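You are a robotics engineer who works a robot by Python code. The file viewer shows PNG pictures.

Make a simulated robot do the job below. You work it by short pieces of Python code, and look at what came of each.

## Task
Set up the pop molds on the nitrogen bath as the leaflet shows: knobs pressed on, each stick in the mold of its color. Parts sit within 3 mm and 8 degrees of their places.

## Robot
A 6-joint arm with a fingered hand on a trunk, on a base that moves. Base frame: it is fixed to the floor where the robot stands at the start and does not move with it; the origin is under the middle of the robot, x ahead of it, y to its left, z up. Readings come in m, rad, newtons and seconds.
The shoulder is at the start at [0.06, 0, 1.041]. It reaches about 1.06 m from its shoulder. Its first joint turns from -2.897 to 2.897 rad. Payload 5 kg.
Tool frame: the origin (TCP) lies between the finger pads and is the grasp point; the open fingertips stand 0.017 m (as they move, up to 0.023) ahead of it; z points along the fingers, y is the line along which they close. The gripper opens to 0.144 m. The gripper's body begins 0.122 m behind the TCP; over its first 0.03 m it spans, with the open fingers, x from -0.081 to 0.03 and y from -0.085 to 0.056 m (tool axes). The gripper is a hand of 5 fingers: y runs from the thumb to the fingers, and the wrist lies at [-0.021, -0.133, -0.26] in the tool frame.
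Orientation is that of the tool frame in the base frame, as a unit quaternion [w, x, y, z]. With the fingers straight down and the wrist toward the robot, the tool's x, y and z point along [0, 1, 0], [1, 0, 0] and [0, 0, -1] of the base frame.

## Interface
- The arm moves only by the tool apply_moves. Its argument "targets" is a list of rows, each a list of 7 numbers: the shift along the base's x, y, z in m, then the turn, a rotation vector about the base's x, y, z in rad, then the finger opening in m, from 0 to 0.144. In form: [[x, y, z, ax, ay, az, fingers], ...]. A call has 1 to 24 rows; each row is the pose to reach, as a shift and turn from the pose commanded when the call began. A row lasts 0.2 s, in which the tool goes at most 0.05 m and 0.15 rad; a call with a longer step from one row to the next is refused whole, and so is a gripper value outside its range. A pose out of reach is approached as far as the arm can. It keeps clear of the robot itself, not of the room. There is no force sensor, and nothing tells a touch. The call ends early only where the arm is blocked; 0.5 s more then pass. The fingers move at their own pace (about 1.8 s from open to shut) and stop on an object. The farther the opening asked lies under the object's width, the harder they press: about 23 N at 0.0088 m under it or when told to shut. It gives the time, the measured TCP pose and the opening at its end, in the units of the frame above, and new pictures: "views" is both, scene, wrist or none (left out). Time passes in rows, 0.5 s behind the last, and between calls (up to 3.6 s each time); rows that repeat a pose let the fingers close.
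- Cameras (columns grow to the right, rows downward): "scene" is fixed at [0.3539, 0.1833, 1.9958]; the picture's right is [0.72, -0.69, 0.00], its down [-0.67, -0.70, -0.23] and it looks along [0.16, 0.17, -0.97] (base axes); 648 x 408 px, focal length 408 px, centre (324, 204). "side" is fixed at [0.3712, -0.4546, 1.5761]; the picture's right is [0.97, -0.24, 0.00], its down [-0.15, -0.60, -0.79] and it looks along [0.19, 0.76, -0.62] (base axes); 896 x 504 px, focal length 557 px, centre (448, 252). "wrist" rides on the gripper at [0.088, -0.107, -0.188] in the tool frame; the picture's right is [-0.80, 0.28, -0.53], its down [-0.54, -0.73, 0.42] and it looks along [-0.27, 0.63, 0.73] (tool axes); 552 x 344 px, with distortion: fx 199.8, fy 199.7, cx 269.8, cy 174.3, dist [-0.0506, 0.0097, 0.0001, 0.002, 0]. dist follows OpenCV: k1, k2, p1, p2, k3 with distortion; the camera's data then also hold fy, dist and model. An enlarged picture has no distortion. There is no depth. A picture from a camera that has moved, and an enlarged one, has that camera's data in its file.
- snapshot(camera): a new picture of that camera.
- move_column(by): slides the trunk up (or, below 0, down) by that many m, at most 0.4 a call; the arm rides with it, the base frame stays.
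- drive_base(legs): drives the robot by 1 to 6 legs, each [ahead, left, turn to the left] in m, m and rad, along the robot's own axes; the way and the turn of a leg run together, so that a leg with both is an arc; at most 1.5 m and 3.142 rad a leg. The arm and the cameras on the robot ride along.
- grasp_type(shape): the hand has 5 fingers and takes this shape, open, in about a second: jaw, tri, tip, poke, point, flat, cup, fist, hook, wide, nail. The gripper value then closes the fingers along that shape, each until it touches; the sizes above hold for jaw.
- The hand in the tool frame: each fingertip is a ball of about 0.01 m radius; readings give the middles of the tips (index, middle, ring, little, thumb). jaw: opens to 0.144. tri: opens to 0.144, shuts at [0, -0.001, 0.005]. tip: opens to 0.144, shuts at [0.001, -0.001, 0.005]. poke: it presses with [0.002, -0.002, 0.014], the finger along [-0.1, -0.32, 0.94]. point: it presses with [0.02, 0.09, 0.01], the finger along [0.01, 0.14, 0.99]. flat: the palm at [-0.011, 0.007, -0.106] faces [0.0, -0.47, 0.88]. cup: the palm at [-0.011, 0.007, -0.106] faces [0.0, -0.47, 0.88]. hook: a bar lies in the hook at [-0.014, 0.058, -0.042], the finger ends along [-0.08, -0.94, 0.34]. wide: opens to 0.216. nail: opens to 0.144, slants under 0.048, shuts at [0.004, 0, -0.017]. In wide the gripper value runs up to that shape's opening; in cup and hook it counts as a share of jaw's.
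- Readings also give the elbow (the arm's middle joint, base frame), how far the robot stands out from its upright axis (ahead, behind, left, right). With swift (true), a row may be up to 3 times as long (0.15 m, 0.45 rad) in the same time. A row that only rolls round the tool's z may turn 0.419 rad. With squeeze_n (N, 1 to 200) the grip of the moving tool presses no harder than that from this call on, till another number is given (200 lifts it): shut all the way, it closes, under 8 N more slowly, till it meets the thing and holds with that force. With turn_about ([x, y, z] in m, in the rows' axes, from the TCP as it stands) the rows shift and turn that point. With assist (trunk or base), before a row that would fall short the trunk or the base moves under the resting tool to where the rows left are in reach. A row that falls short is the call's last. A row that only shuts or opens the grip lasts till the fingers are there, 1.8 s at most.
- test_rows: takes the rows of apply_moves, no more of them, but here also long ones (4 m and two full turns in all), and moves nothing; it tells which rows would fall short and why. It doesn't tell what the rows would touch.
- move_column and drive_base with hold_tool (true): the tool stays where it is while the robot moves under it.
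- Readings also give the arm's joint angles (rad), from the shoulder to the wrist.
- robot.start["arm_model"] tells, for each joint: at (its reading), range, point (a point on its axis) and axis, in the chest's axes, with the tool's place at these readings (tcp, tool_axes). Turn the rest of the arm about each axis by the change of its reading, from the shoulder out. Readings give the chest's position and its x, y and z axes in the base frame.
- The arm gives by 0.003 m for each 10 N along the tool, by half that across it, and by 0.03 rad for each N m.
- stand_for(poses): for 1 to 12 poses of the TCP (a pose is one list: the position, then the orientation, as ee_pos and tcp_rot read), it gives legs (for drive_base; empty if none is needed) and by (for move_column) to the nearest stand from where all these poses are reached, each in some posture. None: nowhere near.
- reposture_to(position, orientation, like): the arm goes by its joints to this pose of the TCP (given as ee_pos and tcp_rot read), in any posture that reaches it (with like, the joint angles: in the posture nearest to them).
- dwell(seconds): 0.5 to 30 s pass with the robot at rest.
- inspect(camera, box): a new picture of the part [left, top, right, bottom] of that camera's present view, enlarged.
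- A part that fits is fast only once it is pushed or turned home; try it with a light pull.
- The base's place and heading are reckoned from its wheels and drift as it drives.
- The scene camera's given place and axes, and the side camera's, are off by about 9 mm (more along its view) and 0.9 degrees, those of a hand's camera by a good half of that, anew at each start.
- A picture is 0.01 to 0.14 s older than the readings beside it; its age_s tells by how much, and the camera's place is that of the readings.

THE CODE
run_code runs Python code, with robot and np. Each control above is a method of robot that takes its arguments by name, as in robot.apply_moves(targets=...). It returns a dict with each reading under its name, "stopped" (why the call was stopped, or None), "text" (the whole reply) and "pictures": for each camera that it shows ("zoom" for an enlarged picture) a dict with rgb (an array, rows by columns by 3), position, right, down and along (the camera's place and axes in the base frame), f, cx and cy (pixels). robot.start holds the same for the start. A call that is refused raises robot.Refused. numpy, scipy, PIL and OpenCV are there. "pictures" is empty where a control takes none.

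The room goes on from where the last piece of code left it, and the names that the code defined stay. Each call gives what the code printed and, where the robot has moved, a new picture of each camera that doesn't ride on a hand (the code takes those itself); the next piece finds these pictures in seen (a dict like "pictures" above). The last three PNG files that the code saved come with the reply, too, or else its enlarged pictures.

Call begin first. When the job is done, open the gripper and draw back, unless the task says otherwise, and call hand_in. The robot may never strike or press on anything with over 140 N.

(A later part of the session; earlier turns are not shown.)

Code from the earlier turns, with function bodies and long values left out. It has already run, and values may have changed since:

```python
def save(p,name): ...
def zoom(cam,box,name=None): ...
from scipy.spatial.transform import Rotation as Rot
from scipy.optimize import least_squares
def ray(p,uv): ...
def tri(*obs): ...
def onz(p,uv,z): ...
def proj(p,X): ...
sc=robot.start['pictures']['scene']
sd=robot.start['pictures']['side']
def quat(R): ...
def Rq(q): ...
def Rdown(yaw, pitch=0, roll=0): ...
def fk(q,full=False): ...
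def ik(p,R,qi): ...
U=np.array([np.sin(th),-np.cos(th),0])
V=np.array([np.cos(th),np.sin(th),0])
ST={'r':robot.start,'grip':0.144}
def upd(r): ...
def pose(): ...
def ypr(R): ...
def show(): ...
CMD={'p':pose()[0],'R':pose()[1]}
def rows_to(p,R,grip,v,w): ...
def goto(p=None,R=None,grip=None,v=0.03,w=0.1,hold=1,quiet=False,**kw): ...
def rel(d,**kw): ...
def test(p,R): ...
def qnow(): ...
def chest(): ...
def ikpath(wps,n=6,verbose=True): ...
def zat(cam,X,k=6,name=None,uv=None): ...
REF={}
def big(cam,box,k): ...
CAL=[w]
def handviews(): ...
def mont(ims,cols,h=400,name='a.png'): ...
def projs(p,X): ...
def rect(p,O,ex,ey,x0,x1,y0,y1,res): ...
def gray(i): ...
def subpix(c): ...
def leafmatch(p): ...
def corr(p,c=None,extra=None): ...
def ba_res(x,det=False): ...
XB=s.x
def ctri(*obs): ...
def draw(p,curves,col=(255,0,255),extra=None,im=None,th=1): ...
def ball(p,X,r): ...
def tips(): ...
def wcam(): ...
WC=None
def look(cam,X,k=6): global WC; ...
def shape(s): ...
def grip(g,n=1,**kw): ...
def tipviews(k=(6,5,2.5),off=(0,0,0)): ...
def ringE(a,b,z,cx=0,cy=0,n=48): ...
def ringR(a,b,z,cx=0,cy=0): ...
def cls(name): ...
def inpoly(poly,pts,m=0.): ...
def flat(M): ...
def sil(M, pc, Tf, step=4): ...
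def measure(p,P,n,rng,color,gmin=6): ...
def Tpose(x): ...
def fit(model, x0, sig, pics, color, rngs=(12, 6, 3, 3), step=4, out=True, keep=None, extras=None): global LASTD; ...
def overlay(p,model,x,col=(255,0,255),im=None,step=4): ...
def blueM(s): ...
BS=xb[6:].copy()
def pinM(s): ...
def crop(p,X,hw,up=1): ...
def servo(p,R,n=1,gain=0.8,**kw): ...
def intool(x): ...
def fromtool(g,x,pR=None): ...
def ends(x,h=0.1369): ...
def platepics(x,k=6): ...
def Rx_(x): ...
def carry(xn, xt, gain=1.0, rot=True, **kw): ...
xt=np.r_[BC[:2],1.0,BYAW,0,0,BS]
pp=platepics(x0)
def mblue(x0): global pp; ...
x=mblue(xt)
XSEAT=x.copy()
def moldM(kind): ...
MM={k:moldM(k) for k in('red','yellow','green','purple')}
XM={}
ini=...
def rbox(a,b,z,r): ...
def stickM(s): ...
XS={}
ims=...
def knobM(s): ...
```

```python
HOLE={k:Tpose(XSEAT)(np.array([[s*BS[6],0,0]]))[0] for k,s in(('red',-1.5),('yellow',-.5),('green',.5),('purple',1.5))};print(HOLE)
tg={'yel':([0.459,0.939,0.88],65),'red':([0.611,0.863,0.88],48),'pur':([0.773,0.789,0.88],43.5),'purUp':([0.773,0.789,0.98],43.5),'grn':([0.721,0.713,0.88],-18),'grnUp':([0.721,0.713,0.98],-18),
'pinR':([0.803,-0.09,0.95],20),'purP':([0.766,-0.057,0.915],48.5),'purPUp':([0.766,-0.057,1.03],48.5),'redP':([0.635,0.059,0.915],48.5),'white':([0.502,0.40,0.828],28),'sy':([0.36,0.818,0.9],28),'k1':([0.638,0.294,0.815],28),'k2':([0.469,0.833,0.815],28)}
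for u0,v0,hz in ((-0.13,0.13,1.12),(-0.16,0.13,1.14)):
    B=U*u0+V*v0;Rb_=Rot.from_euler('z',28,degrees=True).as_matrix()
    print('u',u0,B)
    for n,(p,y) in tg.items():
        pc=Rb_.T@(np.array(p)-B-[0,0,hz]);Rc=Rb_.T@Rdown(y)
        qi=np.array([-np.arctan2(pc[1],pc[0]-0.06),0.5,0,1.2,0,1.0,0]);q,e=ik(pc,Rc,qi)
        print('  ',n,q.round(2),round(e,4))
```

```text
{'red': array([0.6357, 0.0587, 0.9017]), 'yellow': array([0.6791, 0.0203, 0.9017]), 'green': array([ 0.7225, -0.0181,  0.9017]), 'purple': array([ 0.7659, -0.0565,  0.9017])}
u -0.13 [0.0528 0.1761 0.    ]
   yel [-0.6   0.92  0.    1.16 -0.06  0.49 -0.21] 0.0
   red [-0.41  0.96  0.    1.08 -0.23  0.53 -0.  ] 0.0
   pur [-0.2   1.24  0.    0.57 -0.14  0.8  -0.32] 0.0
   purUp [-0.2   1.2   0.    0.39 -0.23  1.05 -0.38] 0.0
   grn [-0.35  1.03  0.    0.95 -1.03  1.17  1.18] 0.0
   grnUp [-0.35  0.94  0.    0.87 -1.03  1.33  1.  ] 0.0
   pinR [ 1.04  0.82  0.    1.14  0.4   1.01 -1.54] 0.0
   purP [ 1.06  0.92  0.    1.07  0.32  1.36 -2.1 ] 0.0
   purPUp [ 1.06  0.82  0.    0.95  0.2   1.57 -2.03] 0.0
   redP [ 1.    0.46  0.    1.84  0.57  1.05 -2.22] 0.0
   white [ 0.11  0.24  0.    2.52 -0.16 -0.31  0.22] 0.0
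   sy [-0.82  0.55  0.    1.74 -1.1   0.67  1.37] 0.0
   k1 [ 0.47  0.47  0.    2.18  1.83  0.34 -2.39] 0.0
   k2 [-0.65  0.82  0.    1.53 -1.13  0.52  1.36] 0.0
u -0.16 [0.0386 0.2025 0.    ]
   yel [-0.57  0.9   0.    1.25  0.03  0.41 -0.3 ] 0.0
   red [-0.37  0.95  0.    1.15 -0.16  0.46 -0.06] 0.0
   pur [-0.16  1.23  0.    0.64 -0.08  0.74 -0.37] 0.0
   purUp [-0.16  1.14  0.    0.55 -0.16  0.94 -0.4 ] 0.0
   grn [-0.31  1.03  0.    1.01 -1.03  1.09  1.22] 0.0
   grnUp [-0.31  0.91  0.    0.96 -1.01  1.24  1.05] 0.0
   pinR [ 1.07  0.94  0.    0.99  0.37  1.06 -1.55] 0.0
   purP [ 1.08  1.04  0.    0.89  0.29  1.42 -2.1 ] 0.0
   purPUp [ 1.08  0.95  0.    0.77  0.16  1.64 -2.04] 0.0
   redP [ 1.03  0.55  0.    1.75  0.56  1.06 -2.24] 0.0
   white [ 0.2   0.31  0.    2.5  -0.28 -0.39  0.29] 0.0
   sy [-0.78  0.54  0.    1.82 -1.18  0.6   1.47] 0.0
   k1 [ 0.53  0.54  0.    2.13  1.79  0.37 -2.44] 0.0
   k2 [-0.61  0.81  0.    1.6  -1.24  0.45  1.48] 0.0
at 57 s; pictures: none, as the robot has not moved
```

```python
goto([0.6,0.02,1.08],Rdown(30));goto([0.48,0.05,1.08],Rdown(0),hold=2)
pm,Rm=pose();off=CMD['p']-pm
upd(robot.move_column(by=0.08));show()
B=U*-0.135+V*0.125;xy=ST['r']['robot x, y, heading'];print(B,xy)
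r=upd(robot.drive_base(legs=[[float(B[0]-xy[0]),float(B[1]-xy[1]),0],[0,0,float(np.radians(28)-xy[2])]]));print(r['text']);CMD['p'],CMD['R']=pose()
print({k:v for k,v in r['pictures']['scene'].items() if k!='rgb'})
```

```text
t 58.7 p [0.6008 0.0202 1.0799] ypr [29.74 -0.31 -0.08] w 0.0622 q [ 0.15 -0.03  0.    1.83  0.24  1.02 -1.19] chest [0.0009 0.0006 1.04  ]
t 61.1 p [0.4809 0.0493 1.0802] ypr [-0.16  0.24 -0.08] w 0.0622 q [-0.1  -0.46  0.    2.21 -0.32  0.88 -0.09] chest [ 0.0005 -0.0003  1.0416]
t 62.7 p [0.4805 0.0496 1.1596] ypr [-0.16  0.24 -0.08] w 0.0622 q [-0.1  -0.46  0.    2.2  -0.32  0.89 -0.09] chest [0.0001 0.0004 1.1175]
[0.0461 0.1781 0.    ] [0.0028, 0.0003, -0.002]
time: 65.5
ee_pos: [0.4419, 0.4483, 1.1599]
tcp_rot: [0.003, 0.511, 0.859, -0.001]
gripper_width: 0.0622
shape: tri
fingertips: [[0.012, 0.0412, 0.0052], [-0.0132, 0.0411, 0.0061], [-0.0349, -0.0103, -0.079], [-0.0523, -0.0112, -0.0882], [0.0004, -0.0428, 0.0036]]
joint angles: [-0.099, -0.461, 0.0, 2.203, -0.325, 0.881, -0.087]
elbow: [-0.0082, 0.1324, 1.4511]
trunk travel left (down, up): [-0.527, 0.063]
robot x, y, heading: [0.0462, 0.176, 0.499]
stands out: [0.572, 0.319, 0.319, 0.319]
chest position: [0.0427, 0.1768, 1.1182]
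chest axes: [[0.8781, 0.4784, -0.0001], [-0.4784, 0.8781, -0.0005], [-0.0002, 0.0005, 1.0]]
{'position': array([0.3539, 0.1833, 1.9958]), 'right': array([ 0.721, -0.693,  0.   ]), 'down': array([-0.6741, -0.7014, -0.2316]), 'along': array([ 0.1605,  0.167 , -0.9728]), 'f': 408.3, 'cx': 324.0, 'cy': 204.0, 'age_s': 0.028}
at 65 s; pictures: scene, side
```

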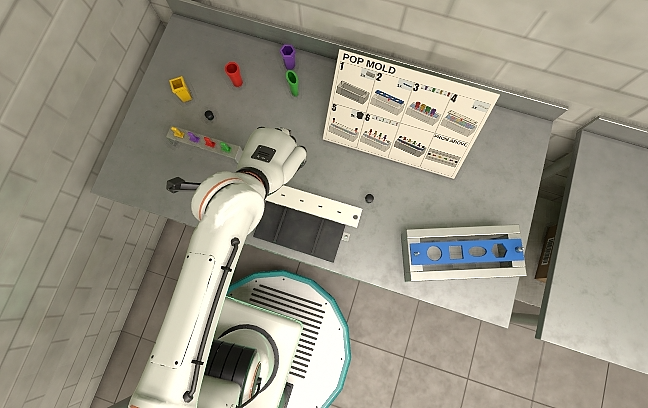

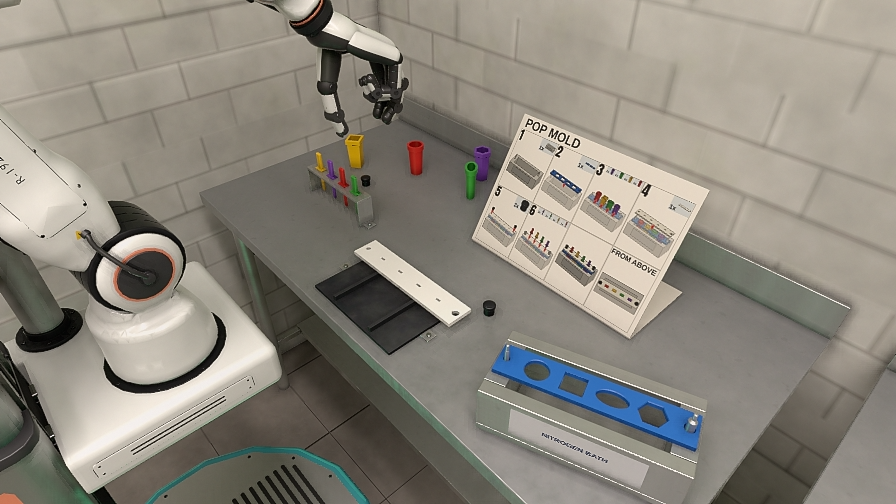

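```python
LP3=XB[18+6*len(CAL):].reshape(-1,3)
def leafbox():
    p,R=pose();A=R@WC[1];w=corr({'cam':'wrist','position':p+R@WC[0],'right':A[:,0],'down':A[:,1],'along':A[:,2],'f':1,'cx':0,'cy':0})
    xy=projs(w,LP3);r2=(xy**2).sum(1)[:,None];uv=np.array([269.8,174.3])+199.8*xy*(1-0.0506*r2+0.0097*r2*r2)
    return [*(uv.min(0)-12),*(np.minimum(uv.max(0)+12,[400,344]))]
def locate():
    w=big('wrist',leafbox(),3);m=leafmatch(w);js=list(m);uv=np.array([m[j] for j in js])
    s=least_squares(lambda e:(projs(corr(w,extra=e),LP3[js])-uv).ravel(),np.zeros(6),x_scale=.001,loss='soft_l1',f_scale=0.3)
    print(len(js),'rms',s.fun.std().round(2),'at',w['tp'],'d',s.x[:3],np.degrees(s.x[3:]).round(2));return w['tp'],s.x
LOC=[]
for p,R in [([0.62,0.15,1.12],Rdown(45,10)),([0.7,0.0,1.08],Rdown(48)),([0.55,0.25,1.05],Rdown(20)),([0.5,0.42,1.08],Rdown(-5)),([0.55,0.6,1.08],Rdown(-15))]:
    goto(p,R,hold=3,quiet=True);LOC.append(locate())
```

```text
56 rms 0.05 at [0.6204 0.1498 1.1212] d [ 0.0011 -0.     -0.0009] [ 0.08  0.11 -0.23]
66 rms 0.04 at [ 0.6986 -0.0006  1.0807] d [-0.0009  0.0011  0.0001] [-0.05  0.06 -0.29]
56 rms 0.05 at [0.5513 0.2512 1.0502] d [ 0.0011 -0.0004 -0.001 ] [ 0.06  0.04 -0.16]
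56 rms 0.04 at [0.4998 0.4218 1.0802] d [0.0002 0.0007 0.0008] [ 0.09 -0.24 -0.34]
20 rms 0.05 at [0.5505 0.5998 1.0798] d [ 0.0023  0.0009 -0.0007] [-0.   -0.19 -0.26]
at 80 s; pictures: scene, side, 251_zoom.png, 252_zoom.png, 254_zoom.png
```

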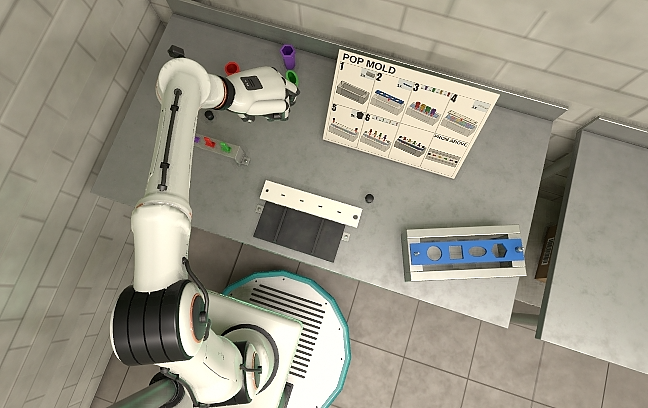

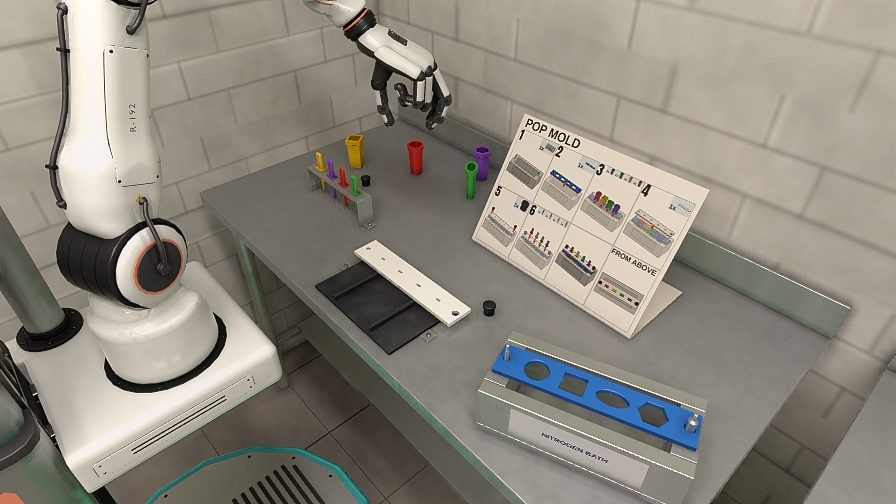

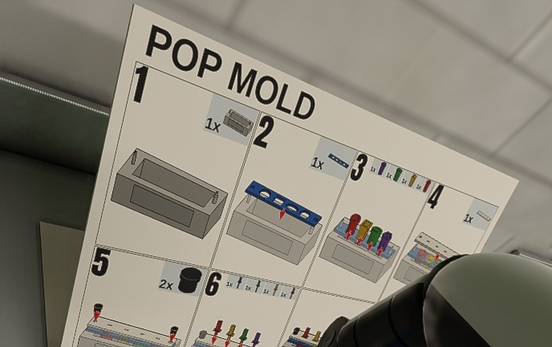

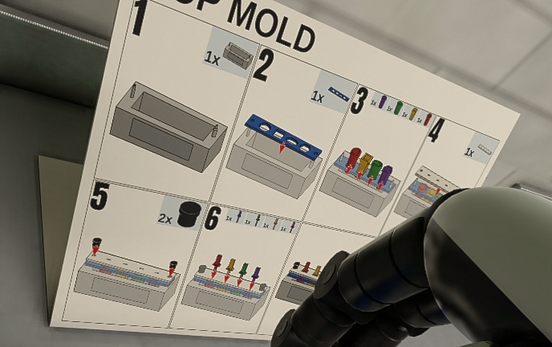

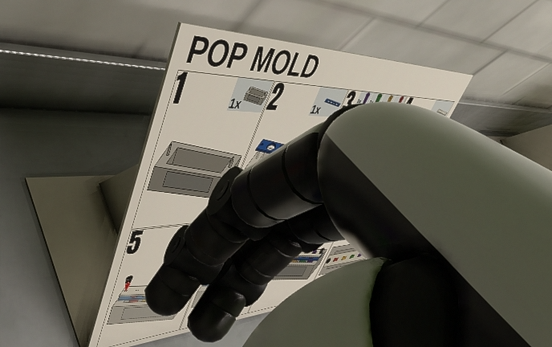

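```python
DR={'R':Rot.from_euler('z',-0.25,degrees=True).as_matrix(),'p0':np.mean([l[0] for l in LOC],0),'d':np.mean([l[1][:3] for l in LOC],0)}
def toW(p): return DR['p0']+DR['R']@(np.array(p)-DR['p0'])+DR['d']
def pose():
    r=ST['r'];return toW(r['ee_pos']),DR['R']@Rq(r['tcp_rot'])
CMD['p'],CMD['R']=toW(CMD['p']),DR['R']@CMD['R']
def zoom(cam,box,name=None):
    p=dict(robot.inspect(camera=cam,box=[int(b) for b in box])['pictures']['zoom']);p['cam']=cam
    if cam=='wrist':
        p['position']=toW(p['position'])
        for k in('right','down','along'): p[k]=DR['R']@p[k]
    if name: save(p,name)
    return p
def goto(p=None,R=None,grip=None,v=0.03,w=0.1,hold=1,quiet=False,**kw):
    p=CMD['p'].copy() if p is None else np.array(p,float);R=CMD['R'] if R is None else R
    if grip is not None: ST['grip']=grip
    while True:
        dp,rv,n=rows_to(p,R,grip,v,w);m=min(n,24-hold);a,b=DR['R'].T@dp,DR['R'].T@rv
        rows=[[*(a*k/n),*(b*k/n),ST['grip']] for k in range(1,m+1)]
        if m==n: rows+= [rows[-1]]*hold
        r=upd(robot.apply_moves(targets=[[float(x) for x in r] for r in rows],**kw))
        if r['stopped']:
            print(r['text']);CMD['p'],CMD['R']=pose();show();raise RuntimeError('stopped')
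        CMD['p']=CMD['p']+dp*m/n;CMD['R']=Rot.from_rotvec(rv*m/n).as_matrix()@CMD['R']
        if m==n: break
    if not quiet: show()
    return r
def wfit(model,x,color,k=3,sig=None,dz=-0.03,**kw):
    # pose of a known thing as the wrist camera sees it
    w=look('wrist',x[:3]+[0,0,dz],k);sig=[.003]*3+[0,0,0] if sig is None else sig
    xw=fit(model,x,list(sig)+[0]*(len(x)-6),[w],color,step=3,out=False,**kw);print('wrist sees shift',(xw-x)[:6],len(LASTD[0][0]),'in tool',intool(xw)[0]);return w,xw
k='red';Rg=Rdown(48);pg=XM[k][:3].copy()
goto([0.56,0.75,1.06],Rdown(30),grip=0.07,quiet=True);goto(pg+[0,0,0.12],Rg,quiet=True);goto(pg+[0,0,0.03],Rg,v=0.02,hold=3)
w,xw=wfit(MM[k],XM[k],k)
save(overlay(w,MM[k],xw,(0,255,255)),'a.png');save(tipviews((6,4,3))[0],'b.png')
```

```text
t 85.7 p [0.6119 0.8645 0.9118] ypr [48.02  0.04  0.11] w 0.0685 q [-0.39  0.92  0.    1.06 -0.21  0.6  -0.06] chest [0.0439 0.178  1.1174]
wrist sees shift [-0.0015  0.0017  0.0016  0.      0.      0.    ] 131 in tool [ 0.002  -0.0013  0.0288]
at 86 s; pictures: scene, side, a.png, b.png
```

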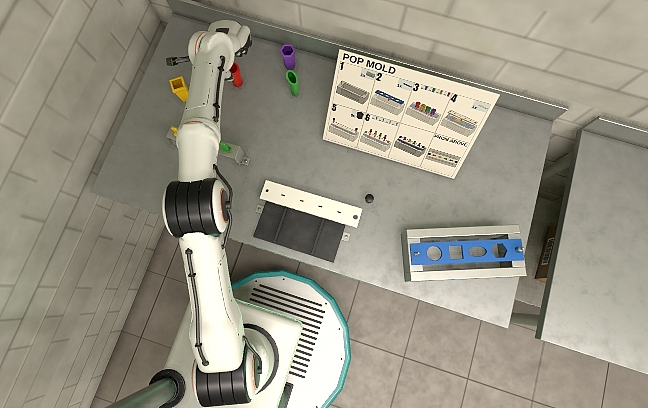

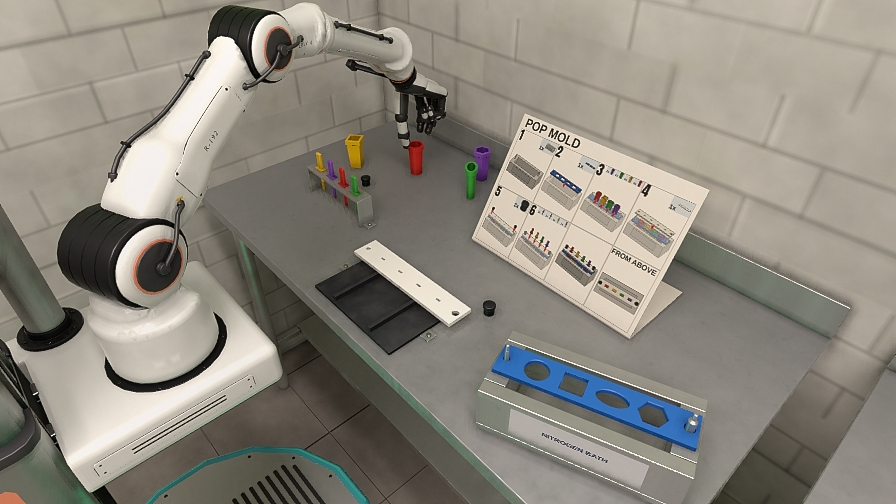

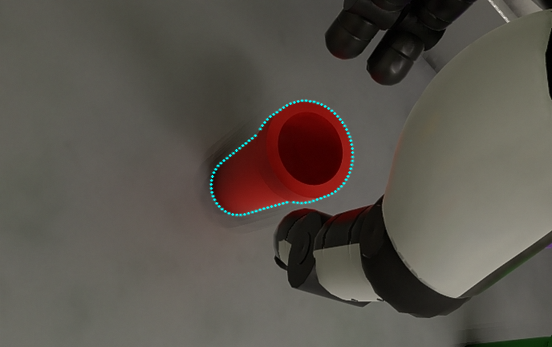

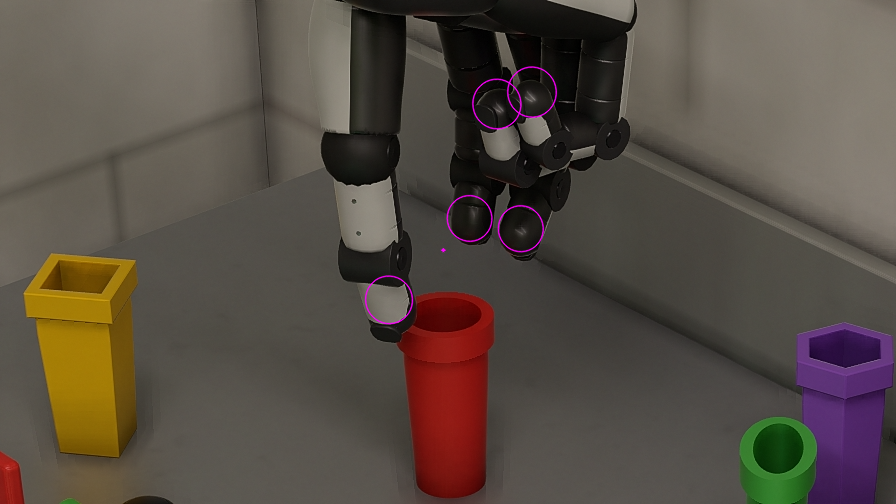

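```python
def center_on(X,tt,**kw):
    # bring the point X (as seen now) to tool coordinates tt
    p,R=pose();d=np.array(X)-(p+R@np.array(tt));return d
def mmold(k,x0,cams=('side','scene','wrist'),rngs=(14,8,5,3,3),sig=(.003,.003,.003,3,3,3),keep=None):
    global pp
    pp=[look(c,x0[:3]-[0,0,0.035],3 if c=='wrist' else 6) for c in cams]
    s=list(sig)+[0]*6
    if k=='red': s[3]=0
    return fit(MM[k],x0,s,pp,k,rngs=rngs,step=3,keep=keep)
def showfit(model,x,name='a.png',dz=-0.035,hw=(200,150,150)):
    mont([overlay(crop(p,x[:3]+[0,0,dz],{'side':hw[0],'scene':hw[1],'wrist':hw[2]}[p['cam']]),model,x,(0,255,255),step=7) for p in pp],3,400,name)
d=center_on((xw[:3]+XM[k][:3])/2,[0,0.0008,0])
rel([d[0],d[1],-0.01],v=0.008,quiet=True);rel([0,0,d[2]+0.01],v=0.008,hold=3)
w,xw=wfit(MM[k],XM[k],k)
grip(0.05,1);grip(0.0,2,squeeze_n=10)
rel([0,0,0.015],v=0.005,hold=2)
x0=XM[k].copy();x0[2]+=0.015;x=mmold(k,x0);print(intool(x)[0]);showfit(MM[k],x)
```

```text
t 87.7 p [0.6087 0.8621 0.8813] ypr [48.02  0.04  0.11] w 0.0685 q [-0.39  0.95  0.    1.08 -0.2   0.54 -0.04] chest [0.0439 0.178  1.1174]
wrist sees shift [-0.0011  0.0014 -0.0001  0.      0.      0.    ] 144 in tool [ 0.0008  0.0026 -0.    ]
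w 0.0498 [[0.0122, 0.0351, 0.0061], [-0.0126, 0.0354, 0.0061], [-0.0351, -0.0099, -0.0781], [-0.0511, -0.0115, -0.0881], [-0.0002, -0.0362, 0.0042]]
w 0.037 [[0.0119, 0.0274, 0.0063], [-0.0118, 0.0285, 0.0058], [-0.0344, -0.0092, -0.0837], [-0.0508, -0.0099, -0.0932], [0.0003, -0.0292, 0.0043]]
t 91.8 p [0.6087 0.8617 0.8977] ypr [48.02  0.04  0.11] w 0.037 q [-0.39  0.93  0.    1.08 -0.21  0.56 -0.05] chest [0.0439 0.178  1.1174]
fit [ 0.6117  0.8637  0.897   0.      0.2639 -0.3454  0.0218  0.022   0.0122  0.0027  0.006   0.0842] [(143, 0.26), (70, 0.55), (119, 0.49)]
[-0.001   0.0035  0.0008]
at 92 s; pictures: scene, side, a.png
```

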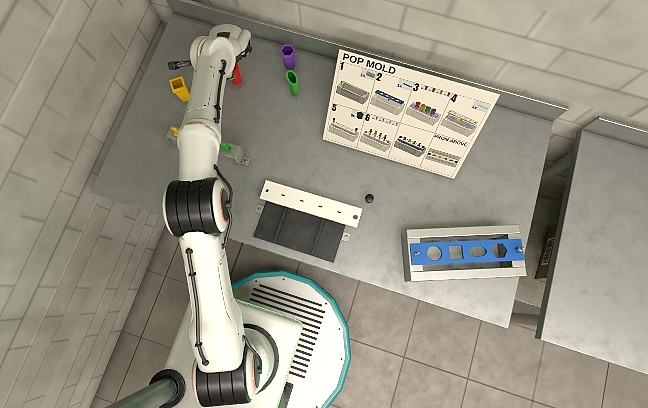

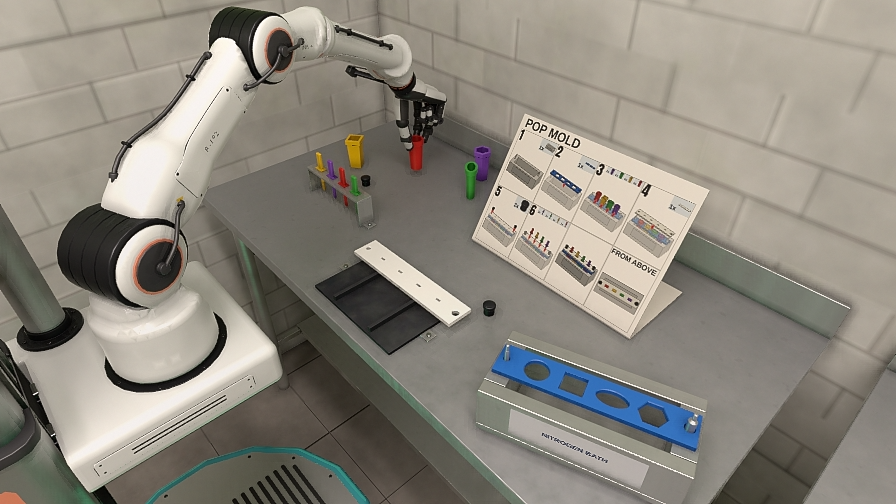

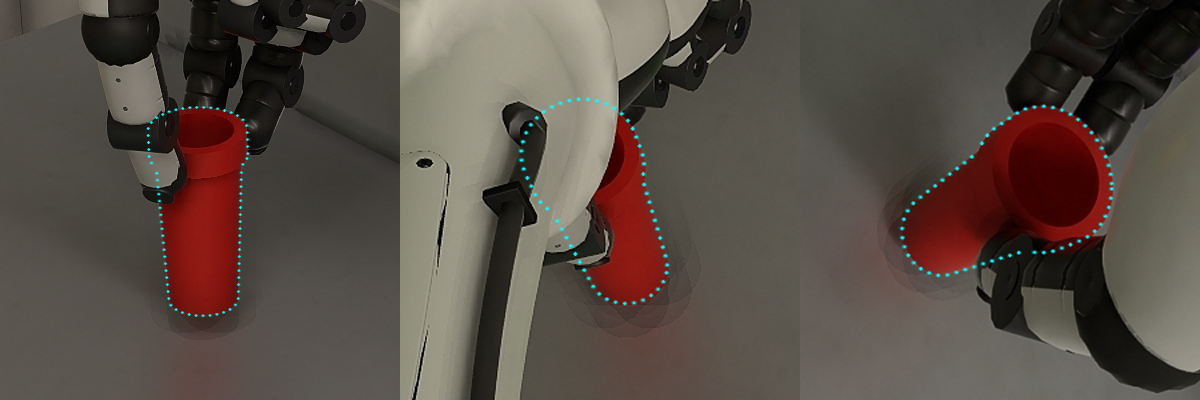

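```python
def wfix(w,model,xk,color,rngs=(10,6,3,3),keep=None):
    # correct the wrist picture's pose by a thing whose place is known
    w.pop('extra',None)
    xs=fit(model,xk,[.002]*3+[.3,.3,.3]+[0]*(len(xk)-6),[w],color,rngs=rngs,out=False,keep=keep)
    Re=Rx_(xk)@Rx_(xs).T;t=xk[:3]-w['tp']-Re@(xs[:3]-w['tp']);w['extra']=np.r_[t,Rot.from_matrix(Re).as_rotvec()];return w
def mmold2(k,x0,rngs=(14,8,5,3,3),sig=(.003,.003,.003,3,3,3)):
    global pp
    pp=[look(c,x0[:3]-[0,0,0.035],2 if c=='wrist' else 6) for c in ('side','scene','wrist')];wfix(pp[2],blueM,XSEAT,'blue')
    s=list(sig)+[0]*6
    if k=='red': s[3]=0
    zt=x0[2]-0.9017
    x=fit(MM[k],x0,s,pp,k,rngs=rngs,step=3,keep=lambda V:V[:,2]>-zt+0.002,out=False)
    T=Tpose(x);print('top err',x[:3]-HOLE[k],'bottom err',T(np.array([0,0,-0.084]))-HOLE[k],'ang',x[3]-XSEAT[3],x[4:6],[len(d[0]) for d in LASTD],'wx',pp[2]['extra'][:3]);return x
def tohole(k,x,sym):
    g=intool(x);p,R=pose();yaw_t=XSEAT[3]
    goto([p[0],p[1],1.04],v=0.025,quiet=True)
    goto([0.53,0.52,1.06],Rdown(45),quiet=True);goto([0.62,0.12,1.05],Rdown(48.5),quiet=True)
    x=fromtool(g,x)
    xt=np.r_[HOLE[k][:2],1.04,yaw_t,0,0,x[6:]]
    if sym==0:
        g=(g[0],g[1]@Rot.from_euler('z',yaw_t-x[3],degrees=True).as_matrix())
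    else:
        g=(g[0],g[1]@Rot.from_euler('z',sym*np.round((yaw_t-x[3])/sym),degrees=True).as_matrix())
    carry(fromtool(g,x),xt,quiet=True,hold=2);xt[2]=0.9017+0.084+0.008;carry(fromtool(g,x),xt,v=0.015,hold=3)
    return fromtool(g,x),xt
x0,xt=tohole(k,x,0);x=mmold2(k,x0);showfit(MM[k],x,hw=(250,150,120))
```

```text
t 103.1 p [0.6331 0.0566 0.9949] ypr [48.42 -0.4  -0.09] w 0.0369 q [ 1.01  0.36  0.    1.76  0.44  1.2  -2.11] chest [0.0438 0.1738 1.1174]
top err [-0.0004 -0.      0.0938] bottom err [ 0.0008 -0.0002  0.0098] ang 0.1487359604231031 [-0.7073  0.4489] [201, 75, 81] wx [-0.0005  0.0012  0.0007]
at 103 s; pictures: scene, side, a.png
```

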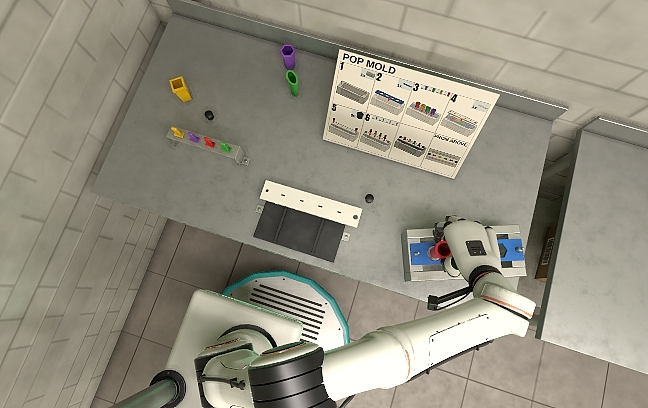

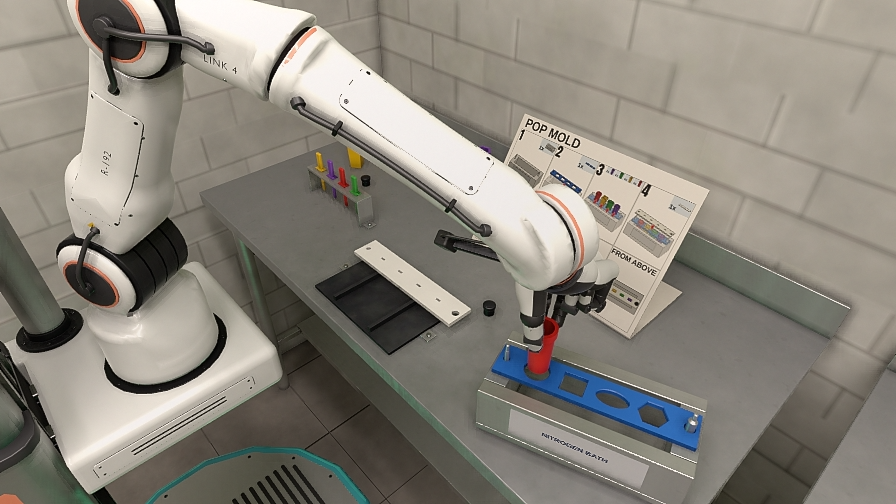

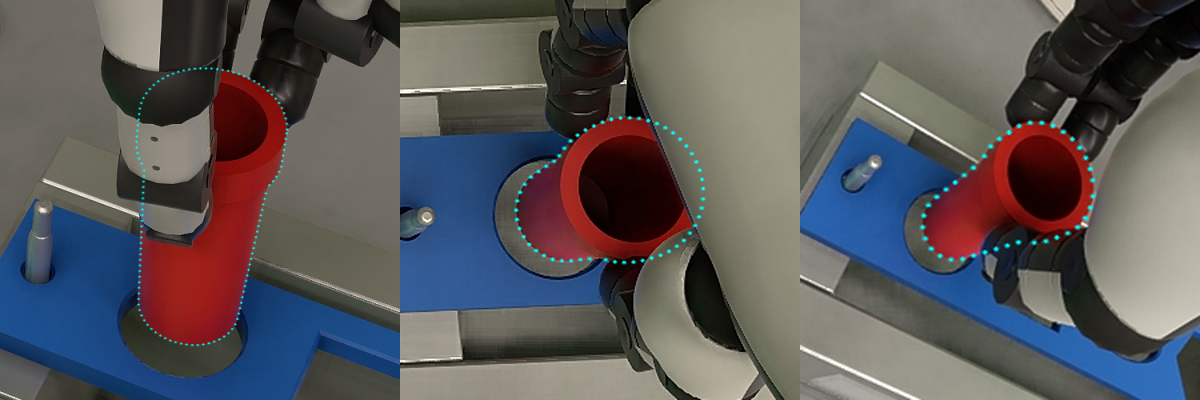

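```python
def lower(k,x,xt,z,gain=0.6,v=0.008):
    t=x.copy();t[:2]+=gain*(xt[:2]-x[:2]);t[2]=z;t[3:6]+=gain*(xt[3:6]-x[3:6])
    carry(x,t,v=v,hold=3);return mmold2(k,t,sig=(.003,.003,.003,3,1.5,1.5))
x=lower(k,x,xt,0.9017+0.05)
if np.abs(x[:2]-xt[:2]).max()<0.0015:
    x=lower(k,x,xt,0.9017+0.0165,v=0.005)
print(ST['r']['fingertips']);showfit(MM[k],x,hw=(200,120,100),dz=0)
```

```text
t 105.0 p [0.6338 0.0578 0.9494] ypr [48.28 -0.03  0.25] w 0.0369 q [ 1.01  0.42  0.    1.78  0.5   1.12 -2.15] chest [0.0438 0.1738 1.1174]
top err [-0.0005 -0.      0.0492] bottom err [-0.0002 -0.0007 -0.0348] ang 0.05949438416924124 [-0.4945 -0.2115] [83, 35, 50] wx [0.0001 0.0006 0.0011]
t 107.1 p [0.6339 0.0572 0.9182] ypr [48.28 -0.09  0.4 ] w 0.0368 q [ 1.01  0.47  0.    1.8   0.55  1.07 -2.19] chest [0.0437 0.1739 1.1174]
top err [-0.0004 -0.0002  0.019 ] bottom err [-0.0019 -0.     -0.065 ] ang 0.023797753667693655 [ 0.804  -0.5698] [64, 33, 49] wx [-0.0006  0.0002  0.0008]
[[0.013, 0.0272, 0.0054], [-0.0118, 0.0274, 0.0045], [-0.0357, -0.0058, -0.0929], [-0.0517, -0.0079, -0.0995], [0.0003, -0.0292, 0.0043]]
at 107 s; pictures: scene, side, a.png
```

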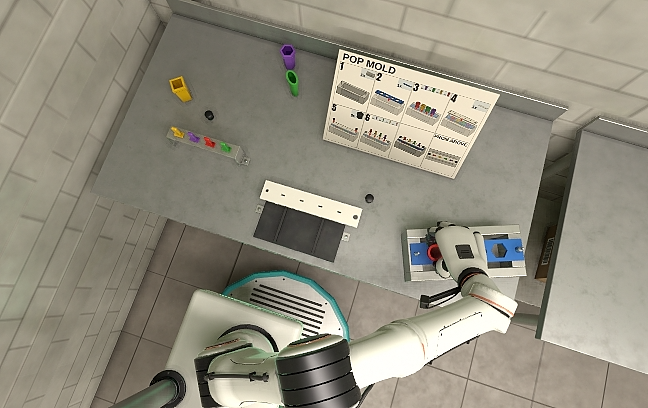

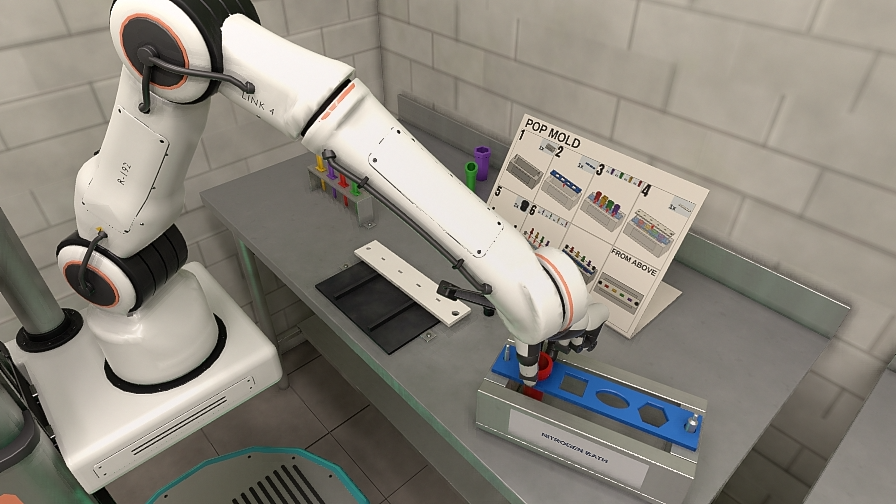

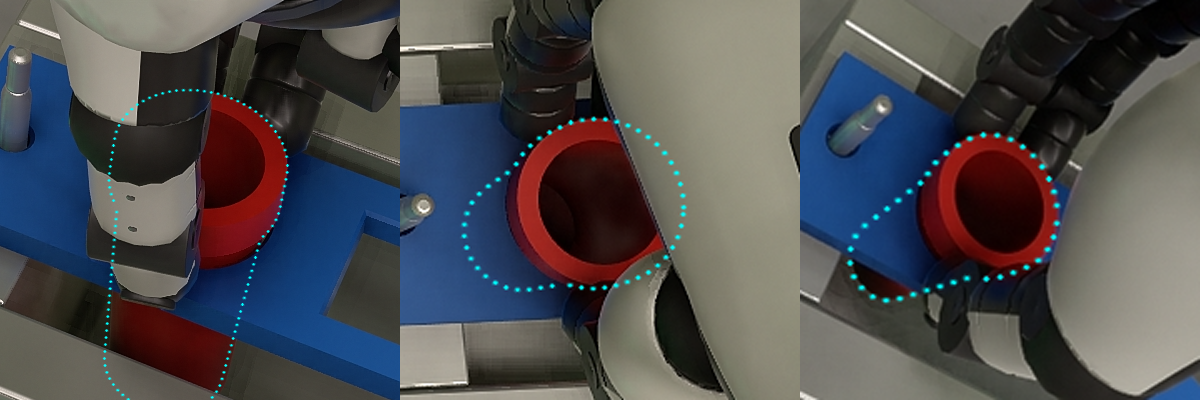

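```python
rel([0,0,-0.001],hold=1,quiet=True)
grip(0.055,2)
rel([0,0,0.03],v=0.01,quiet=True);rel([0,0,0.08],hold=2)
xt[2]=0.9017+0.012;x=mmold2(k,xt,sig=(.003,.003,.003,3,1.5,1.5));showfit(MM[k],x,hw=(200,120,100),dz=0)
```

```text
w 0.0551 [[0.0113, 0.0377, 0.006], [-0.0124, 0.0385, 0.0062], [-0.0357, -0.0094, -0.079], [-0.0525, -0.0114, -0.0886], [0.0001, -0.0388, 0.0045]]
t 111.8 p [0.6342 0.0557 1.0273] ypr [48.28  0.03  0.72] w 0.0551 q [ 1.01  0.33  0.    1.71  0.38  1.28 -2.06] chest [0.0438 0.1738 1.1173]
top err [-0.0003 -0.0004  0.0128] bottom err [-0.0026 -0.0033 -0.0711] ang 0.0 [-0.1365 -2.5157] [98, 58, 31] wx [0.0004 0.0004 0.0012]
at 112 s; pictures: scene, side, a.png
```

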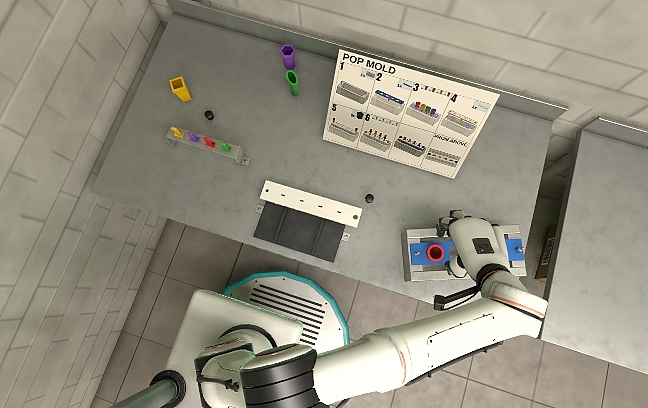

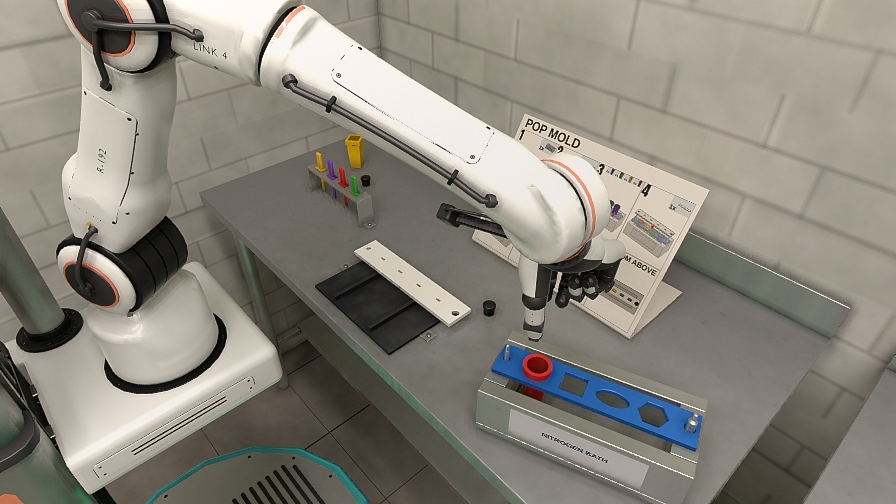

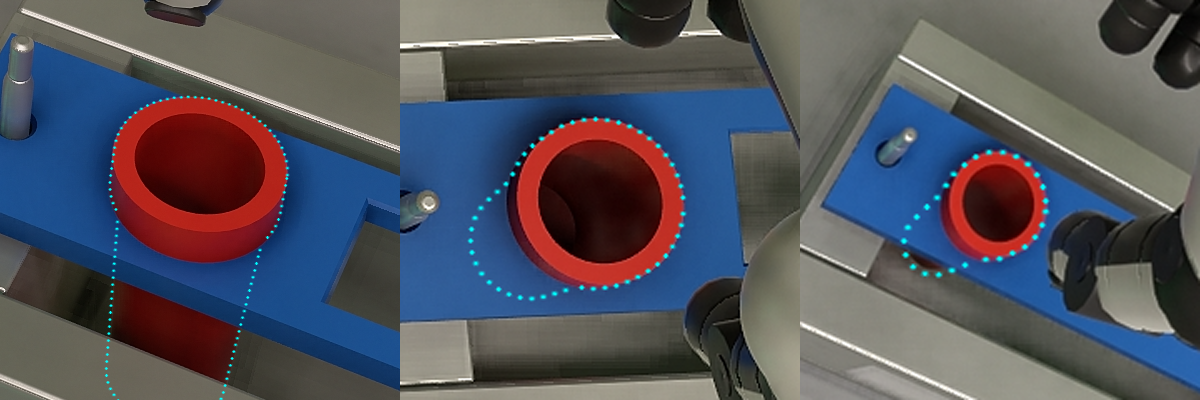

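```python
def approach(k,yaw,op=0.066,via=True):
    Rg=Rdown(yaw);pg=XM[k][:3].copy()
    if via:
        goto([0.6,0.15,1.06],Rdown(48),grip=op,quiet=True,v=0.04);goto([0.53,0.52,1.06],Rdown((45+yaw)/2),quiet=True,v=0.04)
    goto(pg+[0,0,0.12],Rg,quiet=True);goto(pg+[0,0,0.025],Rg,v=0.02,hold=3)
    return wfit(MM[k],XM[k],k,sig=[.003,.003,.003,1,0,0])
def take(k,xw,ty=0.0,tz=0.001,wpre=0.05):
    d=center_on((xw[:3]+XM[k][:3])/2,[0,ty,tz])
    rel([d[0]*0.7,d[1]*0.7,-0.006],v=0.006,quiet=True);rel([0,0,d[2]+0.006],v=0.006,hold=3)
    w,xw=wfit(MM[k],XM[k],k)
    grip(wpre,1);grip(0.0,2,squeeze_n=10)
    rel([0,0,0.015],v=0.005,hold=2)
    x0=XM[k].copy();x0[2]+=0.015;x=mmold(k,x0);print(intool(x)[0]);return x
k='yellow';w,xw=approach(k,XM[k][3]+90)
x=take(k,xw,-0.0005,wpre=0.048);showfit(MM[k],x)
```

```text
t 122.5 p [0.4597 0.9397 0.905 ] ypr [65.04  0.14  0.09] w 0.0648 q [-0.58  0.88  0.    1.14 -0.06  0.55 -0.26] chest [0.0438 0.1776 1.1184]
wrist sees shift [-0.0008  0.0022  0.0007  0.6635  0.      0.    ] 138 in tool [0.0021 0.0011 0.023 ]
t 124.5 p [0.4562 0.941  0.8851] ypr [65.04  0.14  0.09] w 0.0648 q [-0.58  0.91  0.    1.15 -0.04  0.51 -0.26] chest [0.0439 0.1777 1.1184]
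wrist sees shift [-0.0019  0.0006  0.0016  0.      0.      0.    ] 150 in tool [-0.0013 -0.0004  0.0021]
w 0.0474 [[0.0122, 0.0339, 0.0063], [-0.011, 0.0343, 0.0056], [-0.0356, -0.0101, -0.0798], [-0.0512, -0.0116, -0.0875], [0.0003, -0.0342, 0.0043]]
w 0.036 [[0.0126, 0.0272, 0.006], [-0.0123, 0.0278, 0.0043], [-0.0347, -0.0096, -0.0892], [-0.0517, -0.009, -0.0959], [-0.0002, -0.0298, 0.0037]]
t 128.7 p [0.4587 0.94   0.8986] ypr [65.04  0.14  0.09] w 0.036 q [-0.58  0.89  0.    1.14 -0.05  0.54 -0.26] chest [0.0439 0.1777 1.1183]
fit [  0.4595   0.9425   0.8948 -25.4991  -0.4775  -1.0713   0.0198   0.02     0.0118   0.0026   0.0056   0.0835] [(161, 0.16), (69, 0.83), (125, 0.53)]
[0.0004 0.0026 0.0038]
at 129 s; pictures: scene, side, a.png
```

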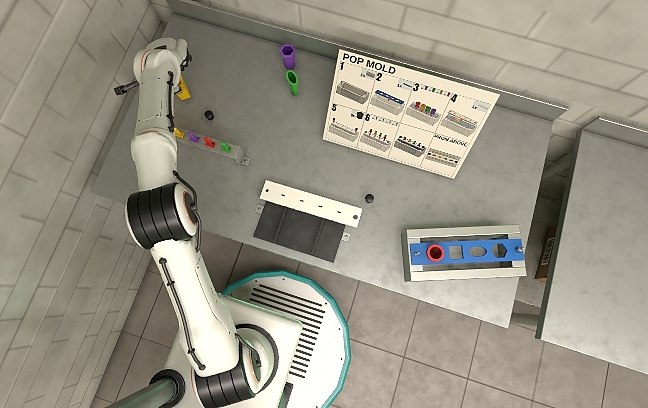

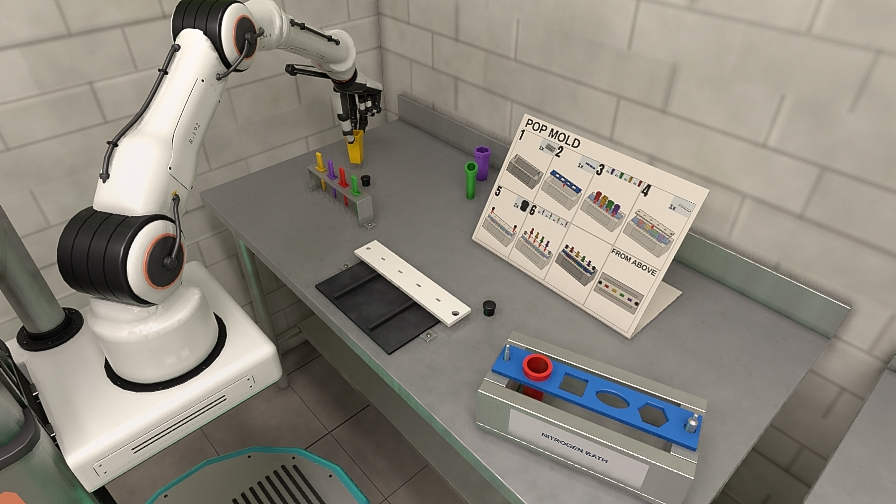

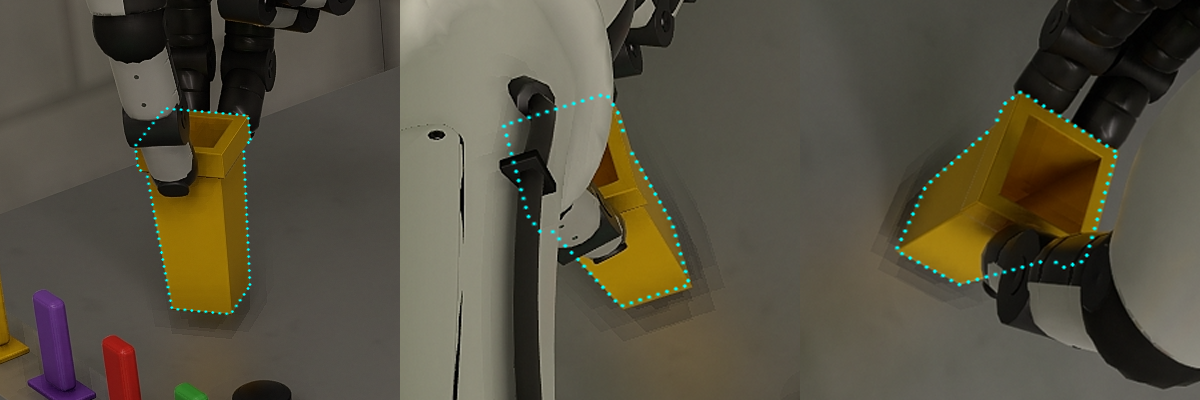

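```python
w,xw=wfit(MM[k],x,k,sig=[.003,.003,.003,2,2,2])
rel([0,0,-0.0135],v=0.004,hold=2)
grip(0.05,2)
x=mmold(k,XM[k],cams=('side','scene'),sig=(.003,.003,.001,3,1,1));XM[k][:4]=x[:4]
w,xw=wfit(MM[k],XM[k],k)
dz=intool(xw)[0][2]-0.0;rel([0,0,-dz],v=0.003,hold=3)
w,xw=wfit(MM[k],XM[k],k)
grip(0.0,2,squeeze_n=10)
rel([0,0,0.015],v=0.005,hold=2)
x0=XM[k].copy();x0[2]+=0.015;x=mmold(k,x0);print(intool(x)[0]);w,xw=wfit(MM[k],x,k,sig=[.003,.003,.003,2,2,2]);showfit(MM[k],x)
```

```text
wrist sees shift [-0.002  -0.0018  0.0035  1.0394  0.1252  0.8804] 123 in tool [0.0014 0.0001 0.0003]
t 130.0 p [0.4582 0.9409 0.8854] ypr [65.04  0.25  0.06] w 0.036 q [-0.58  0.91  0.    1.15 -0.04  0.52 -0.26] chest [0.0439 0.1776 1.1184]
w 0.0495 [[0.0125, 0.0343, 0.0067], [-0.0126, 0.0346, 0.0061], [-0.0354, -0.0095, -0.0789], [-0.0517, -0.0114, -0.0887], [-0.0003, -0.0365, 0.0041]]
fit [  0.46     0.9387   0.8815 -24.5356  -0.0467  -0.2151   0.0198   0.02     0.0118   0.0026   0.0056   0.0835] [(148, 0.16), (73, 0.14)]
wrist sees shift [-0.0027  0.003   0.0005  0.      0.      0.    ] 134 in tool [0.0013 0.0002 0.0038]
t 132.8 p [0.459  0.9405 0.8827] ypr [65.04  0.14  0.09] w 0.0495 q [-0.58  0.91  0.    1.15 -0.04  0.51 -0.26] chest [0.0439 0.1777 1.1184]
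wrist sees shift [-0.0021  0.0021  0.0004  0.      0.      0.    ] 136 in tool [ 0.0012 -0.0002  0.0008]
w 0.036 [[0.0122, 0.0271, 0.0045], [-0.0119, 0.027, 0.0052], [-0.0351, -0.0101, -0.0826], [-0.0523, -0.01, -0.0923], [-0.0002, -0.0291, 0.0041]]
t 135.3 p [0.4591 0.9411 0.8981] ypr [65.04  0.14  0.09] w 0.036 q [-0.58  0.89  0.    1.14 -0.05  0.53 -0.26] chest [0.0439 0.1777 1.1183]
fit [  0.4595   0.941    0.8953 -25.0993   0.3443  -0.6469   0.0198   0.02     0.0118   0.0026   0.0056   0.0835] [(156, 0.25), (78, 0.52), (124, 0.49)]
[-0.0004  0.0001  0.0029]
wrist sees shift [-0.0025 -0.0015  0.0031  0.6328  0.3396  0.9471] 124 in tool [ 0.0013 -0.0023 -0.0003]
at 135 s; pictures: scene, side, a.png
```

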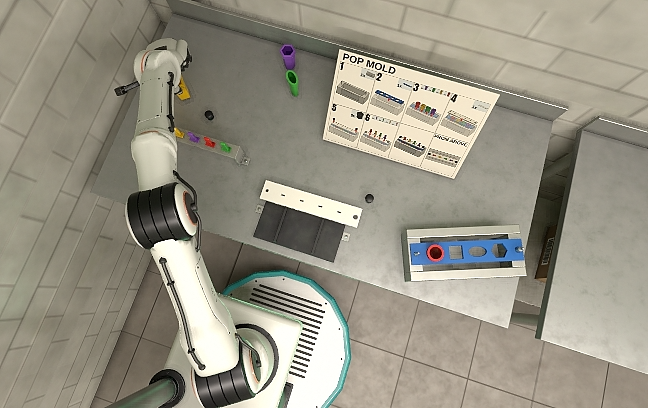

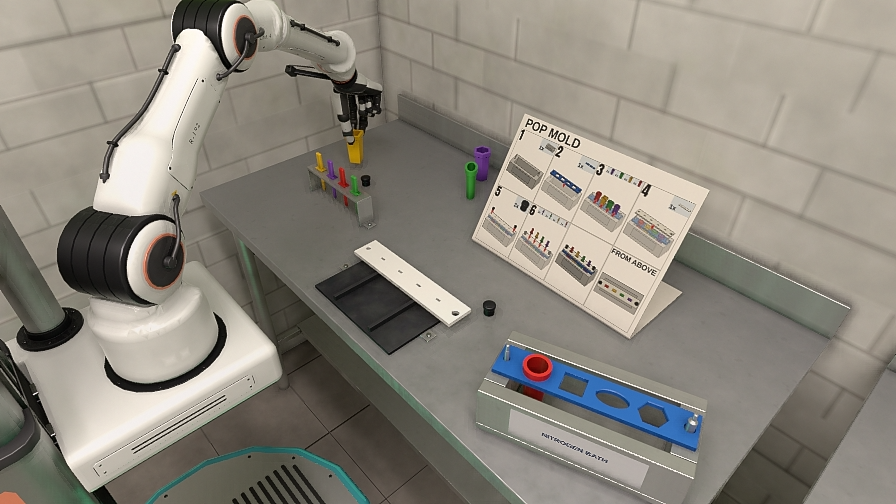

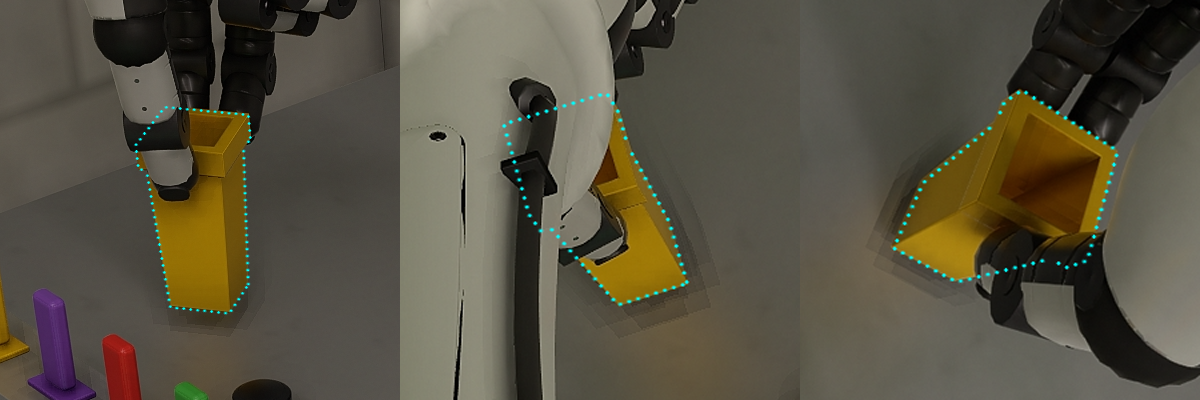

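```python
x0,xt=tohole(k,x,90);x=mmold2(k,x0);showfit(MM[k],x,hw=(250,150,120))
```

```text
t 147.7 p [0.679  0.0193 0.9967] ypr [49.   -0.48 -0.31] w 0.036 q [ 1.03  0.51  0.    1.53  0.38  1.28 -2.1 ] chest [0.045  0.1757 1.1181]
top err [0.     0.0005 0.0954] bottom err [0.0006 0.0012 0.0114] ang 1.3039146221685982 [0.0075 0.5837] [244, 126, 76] wx [ 0.0001 -0.0007  0.0012]
at 148 s; pictures: scene, side, a.png
```

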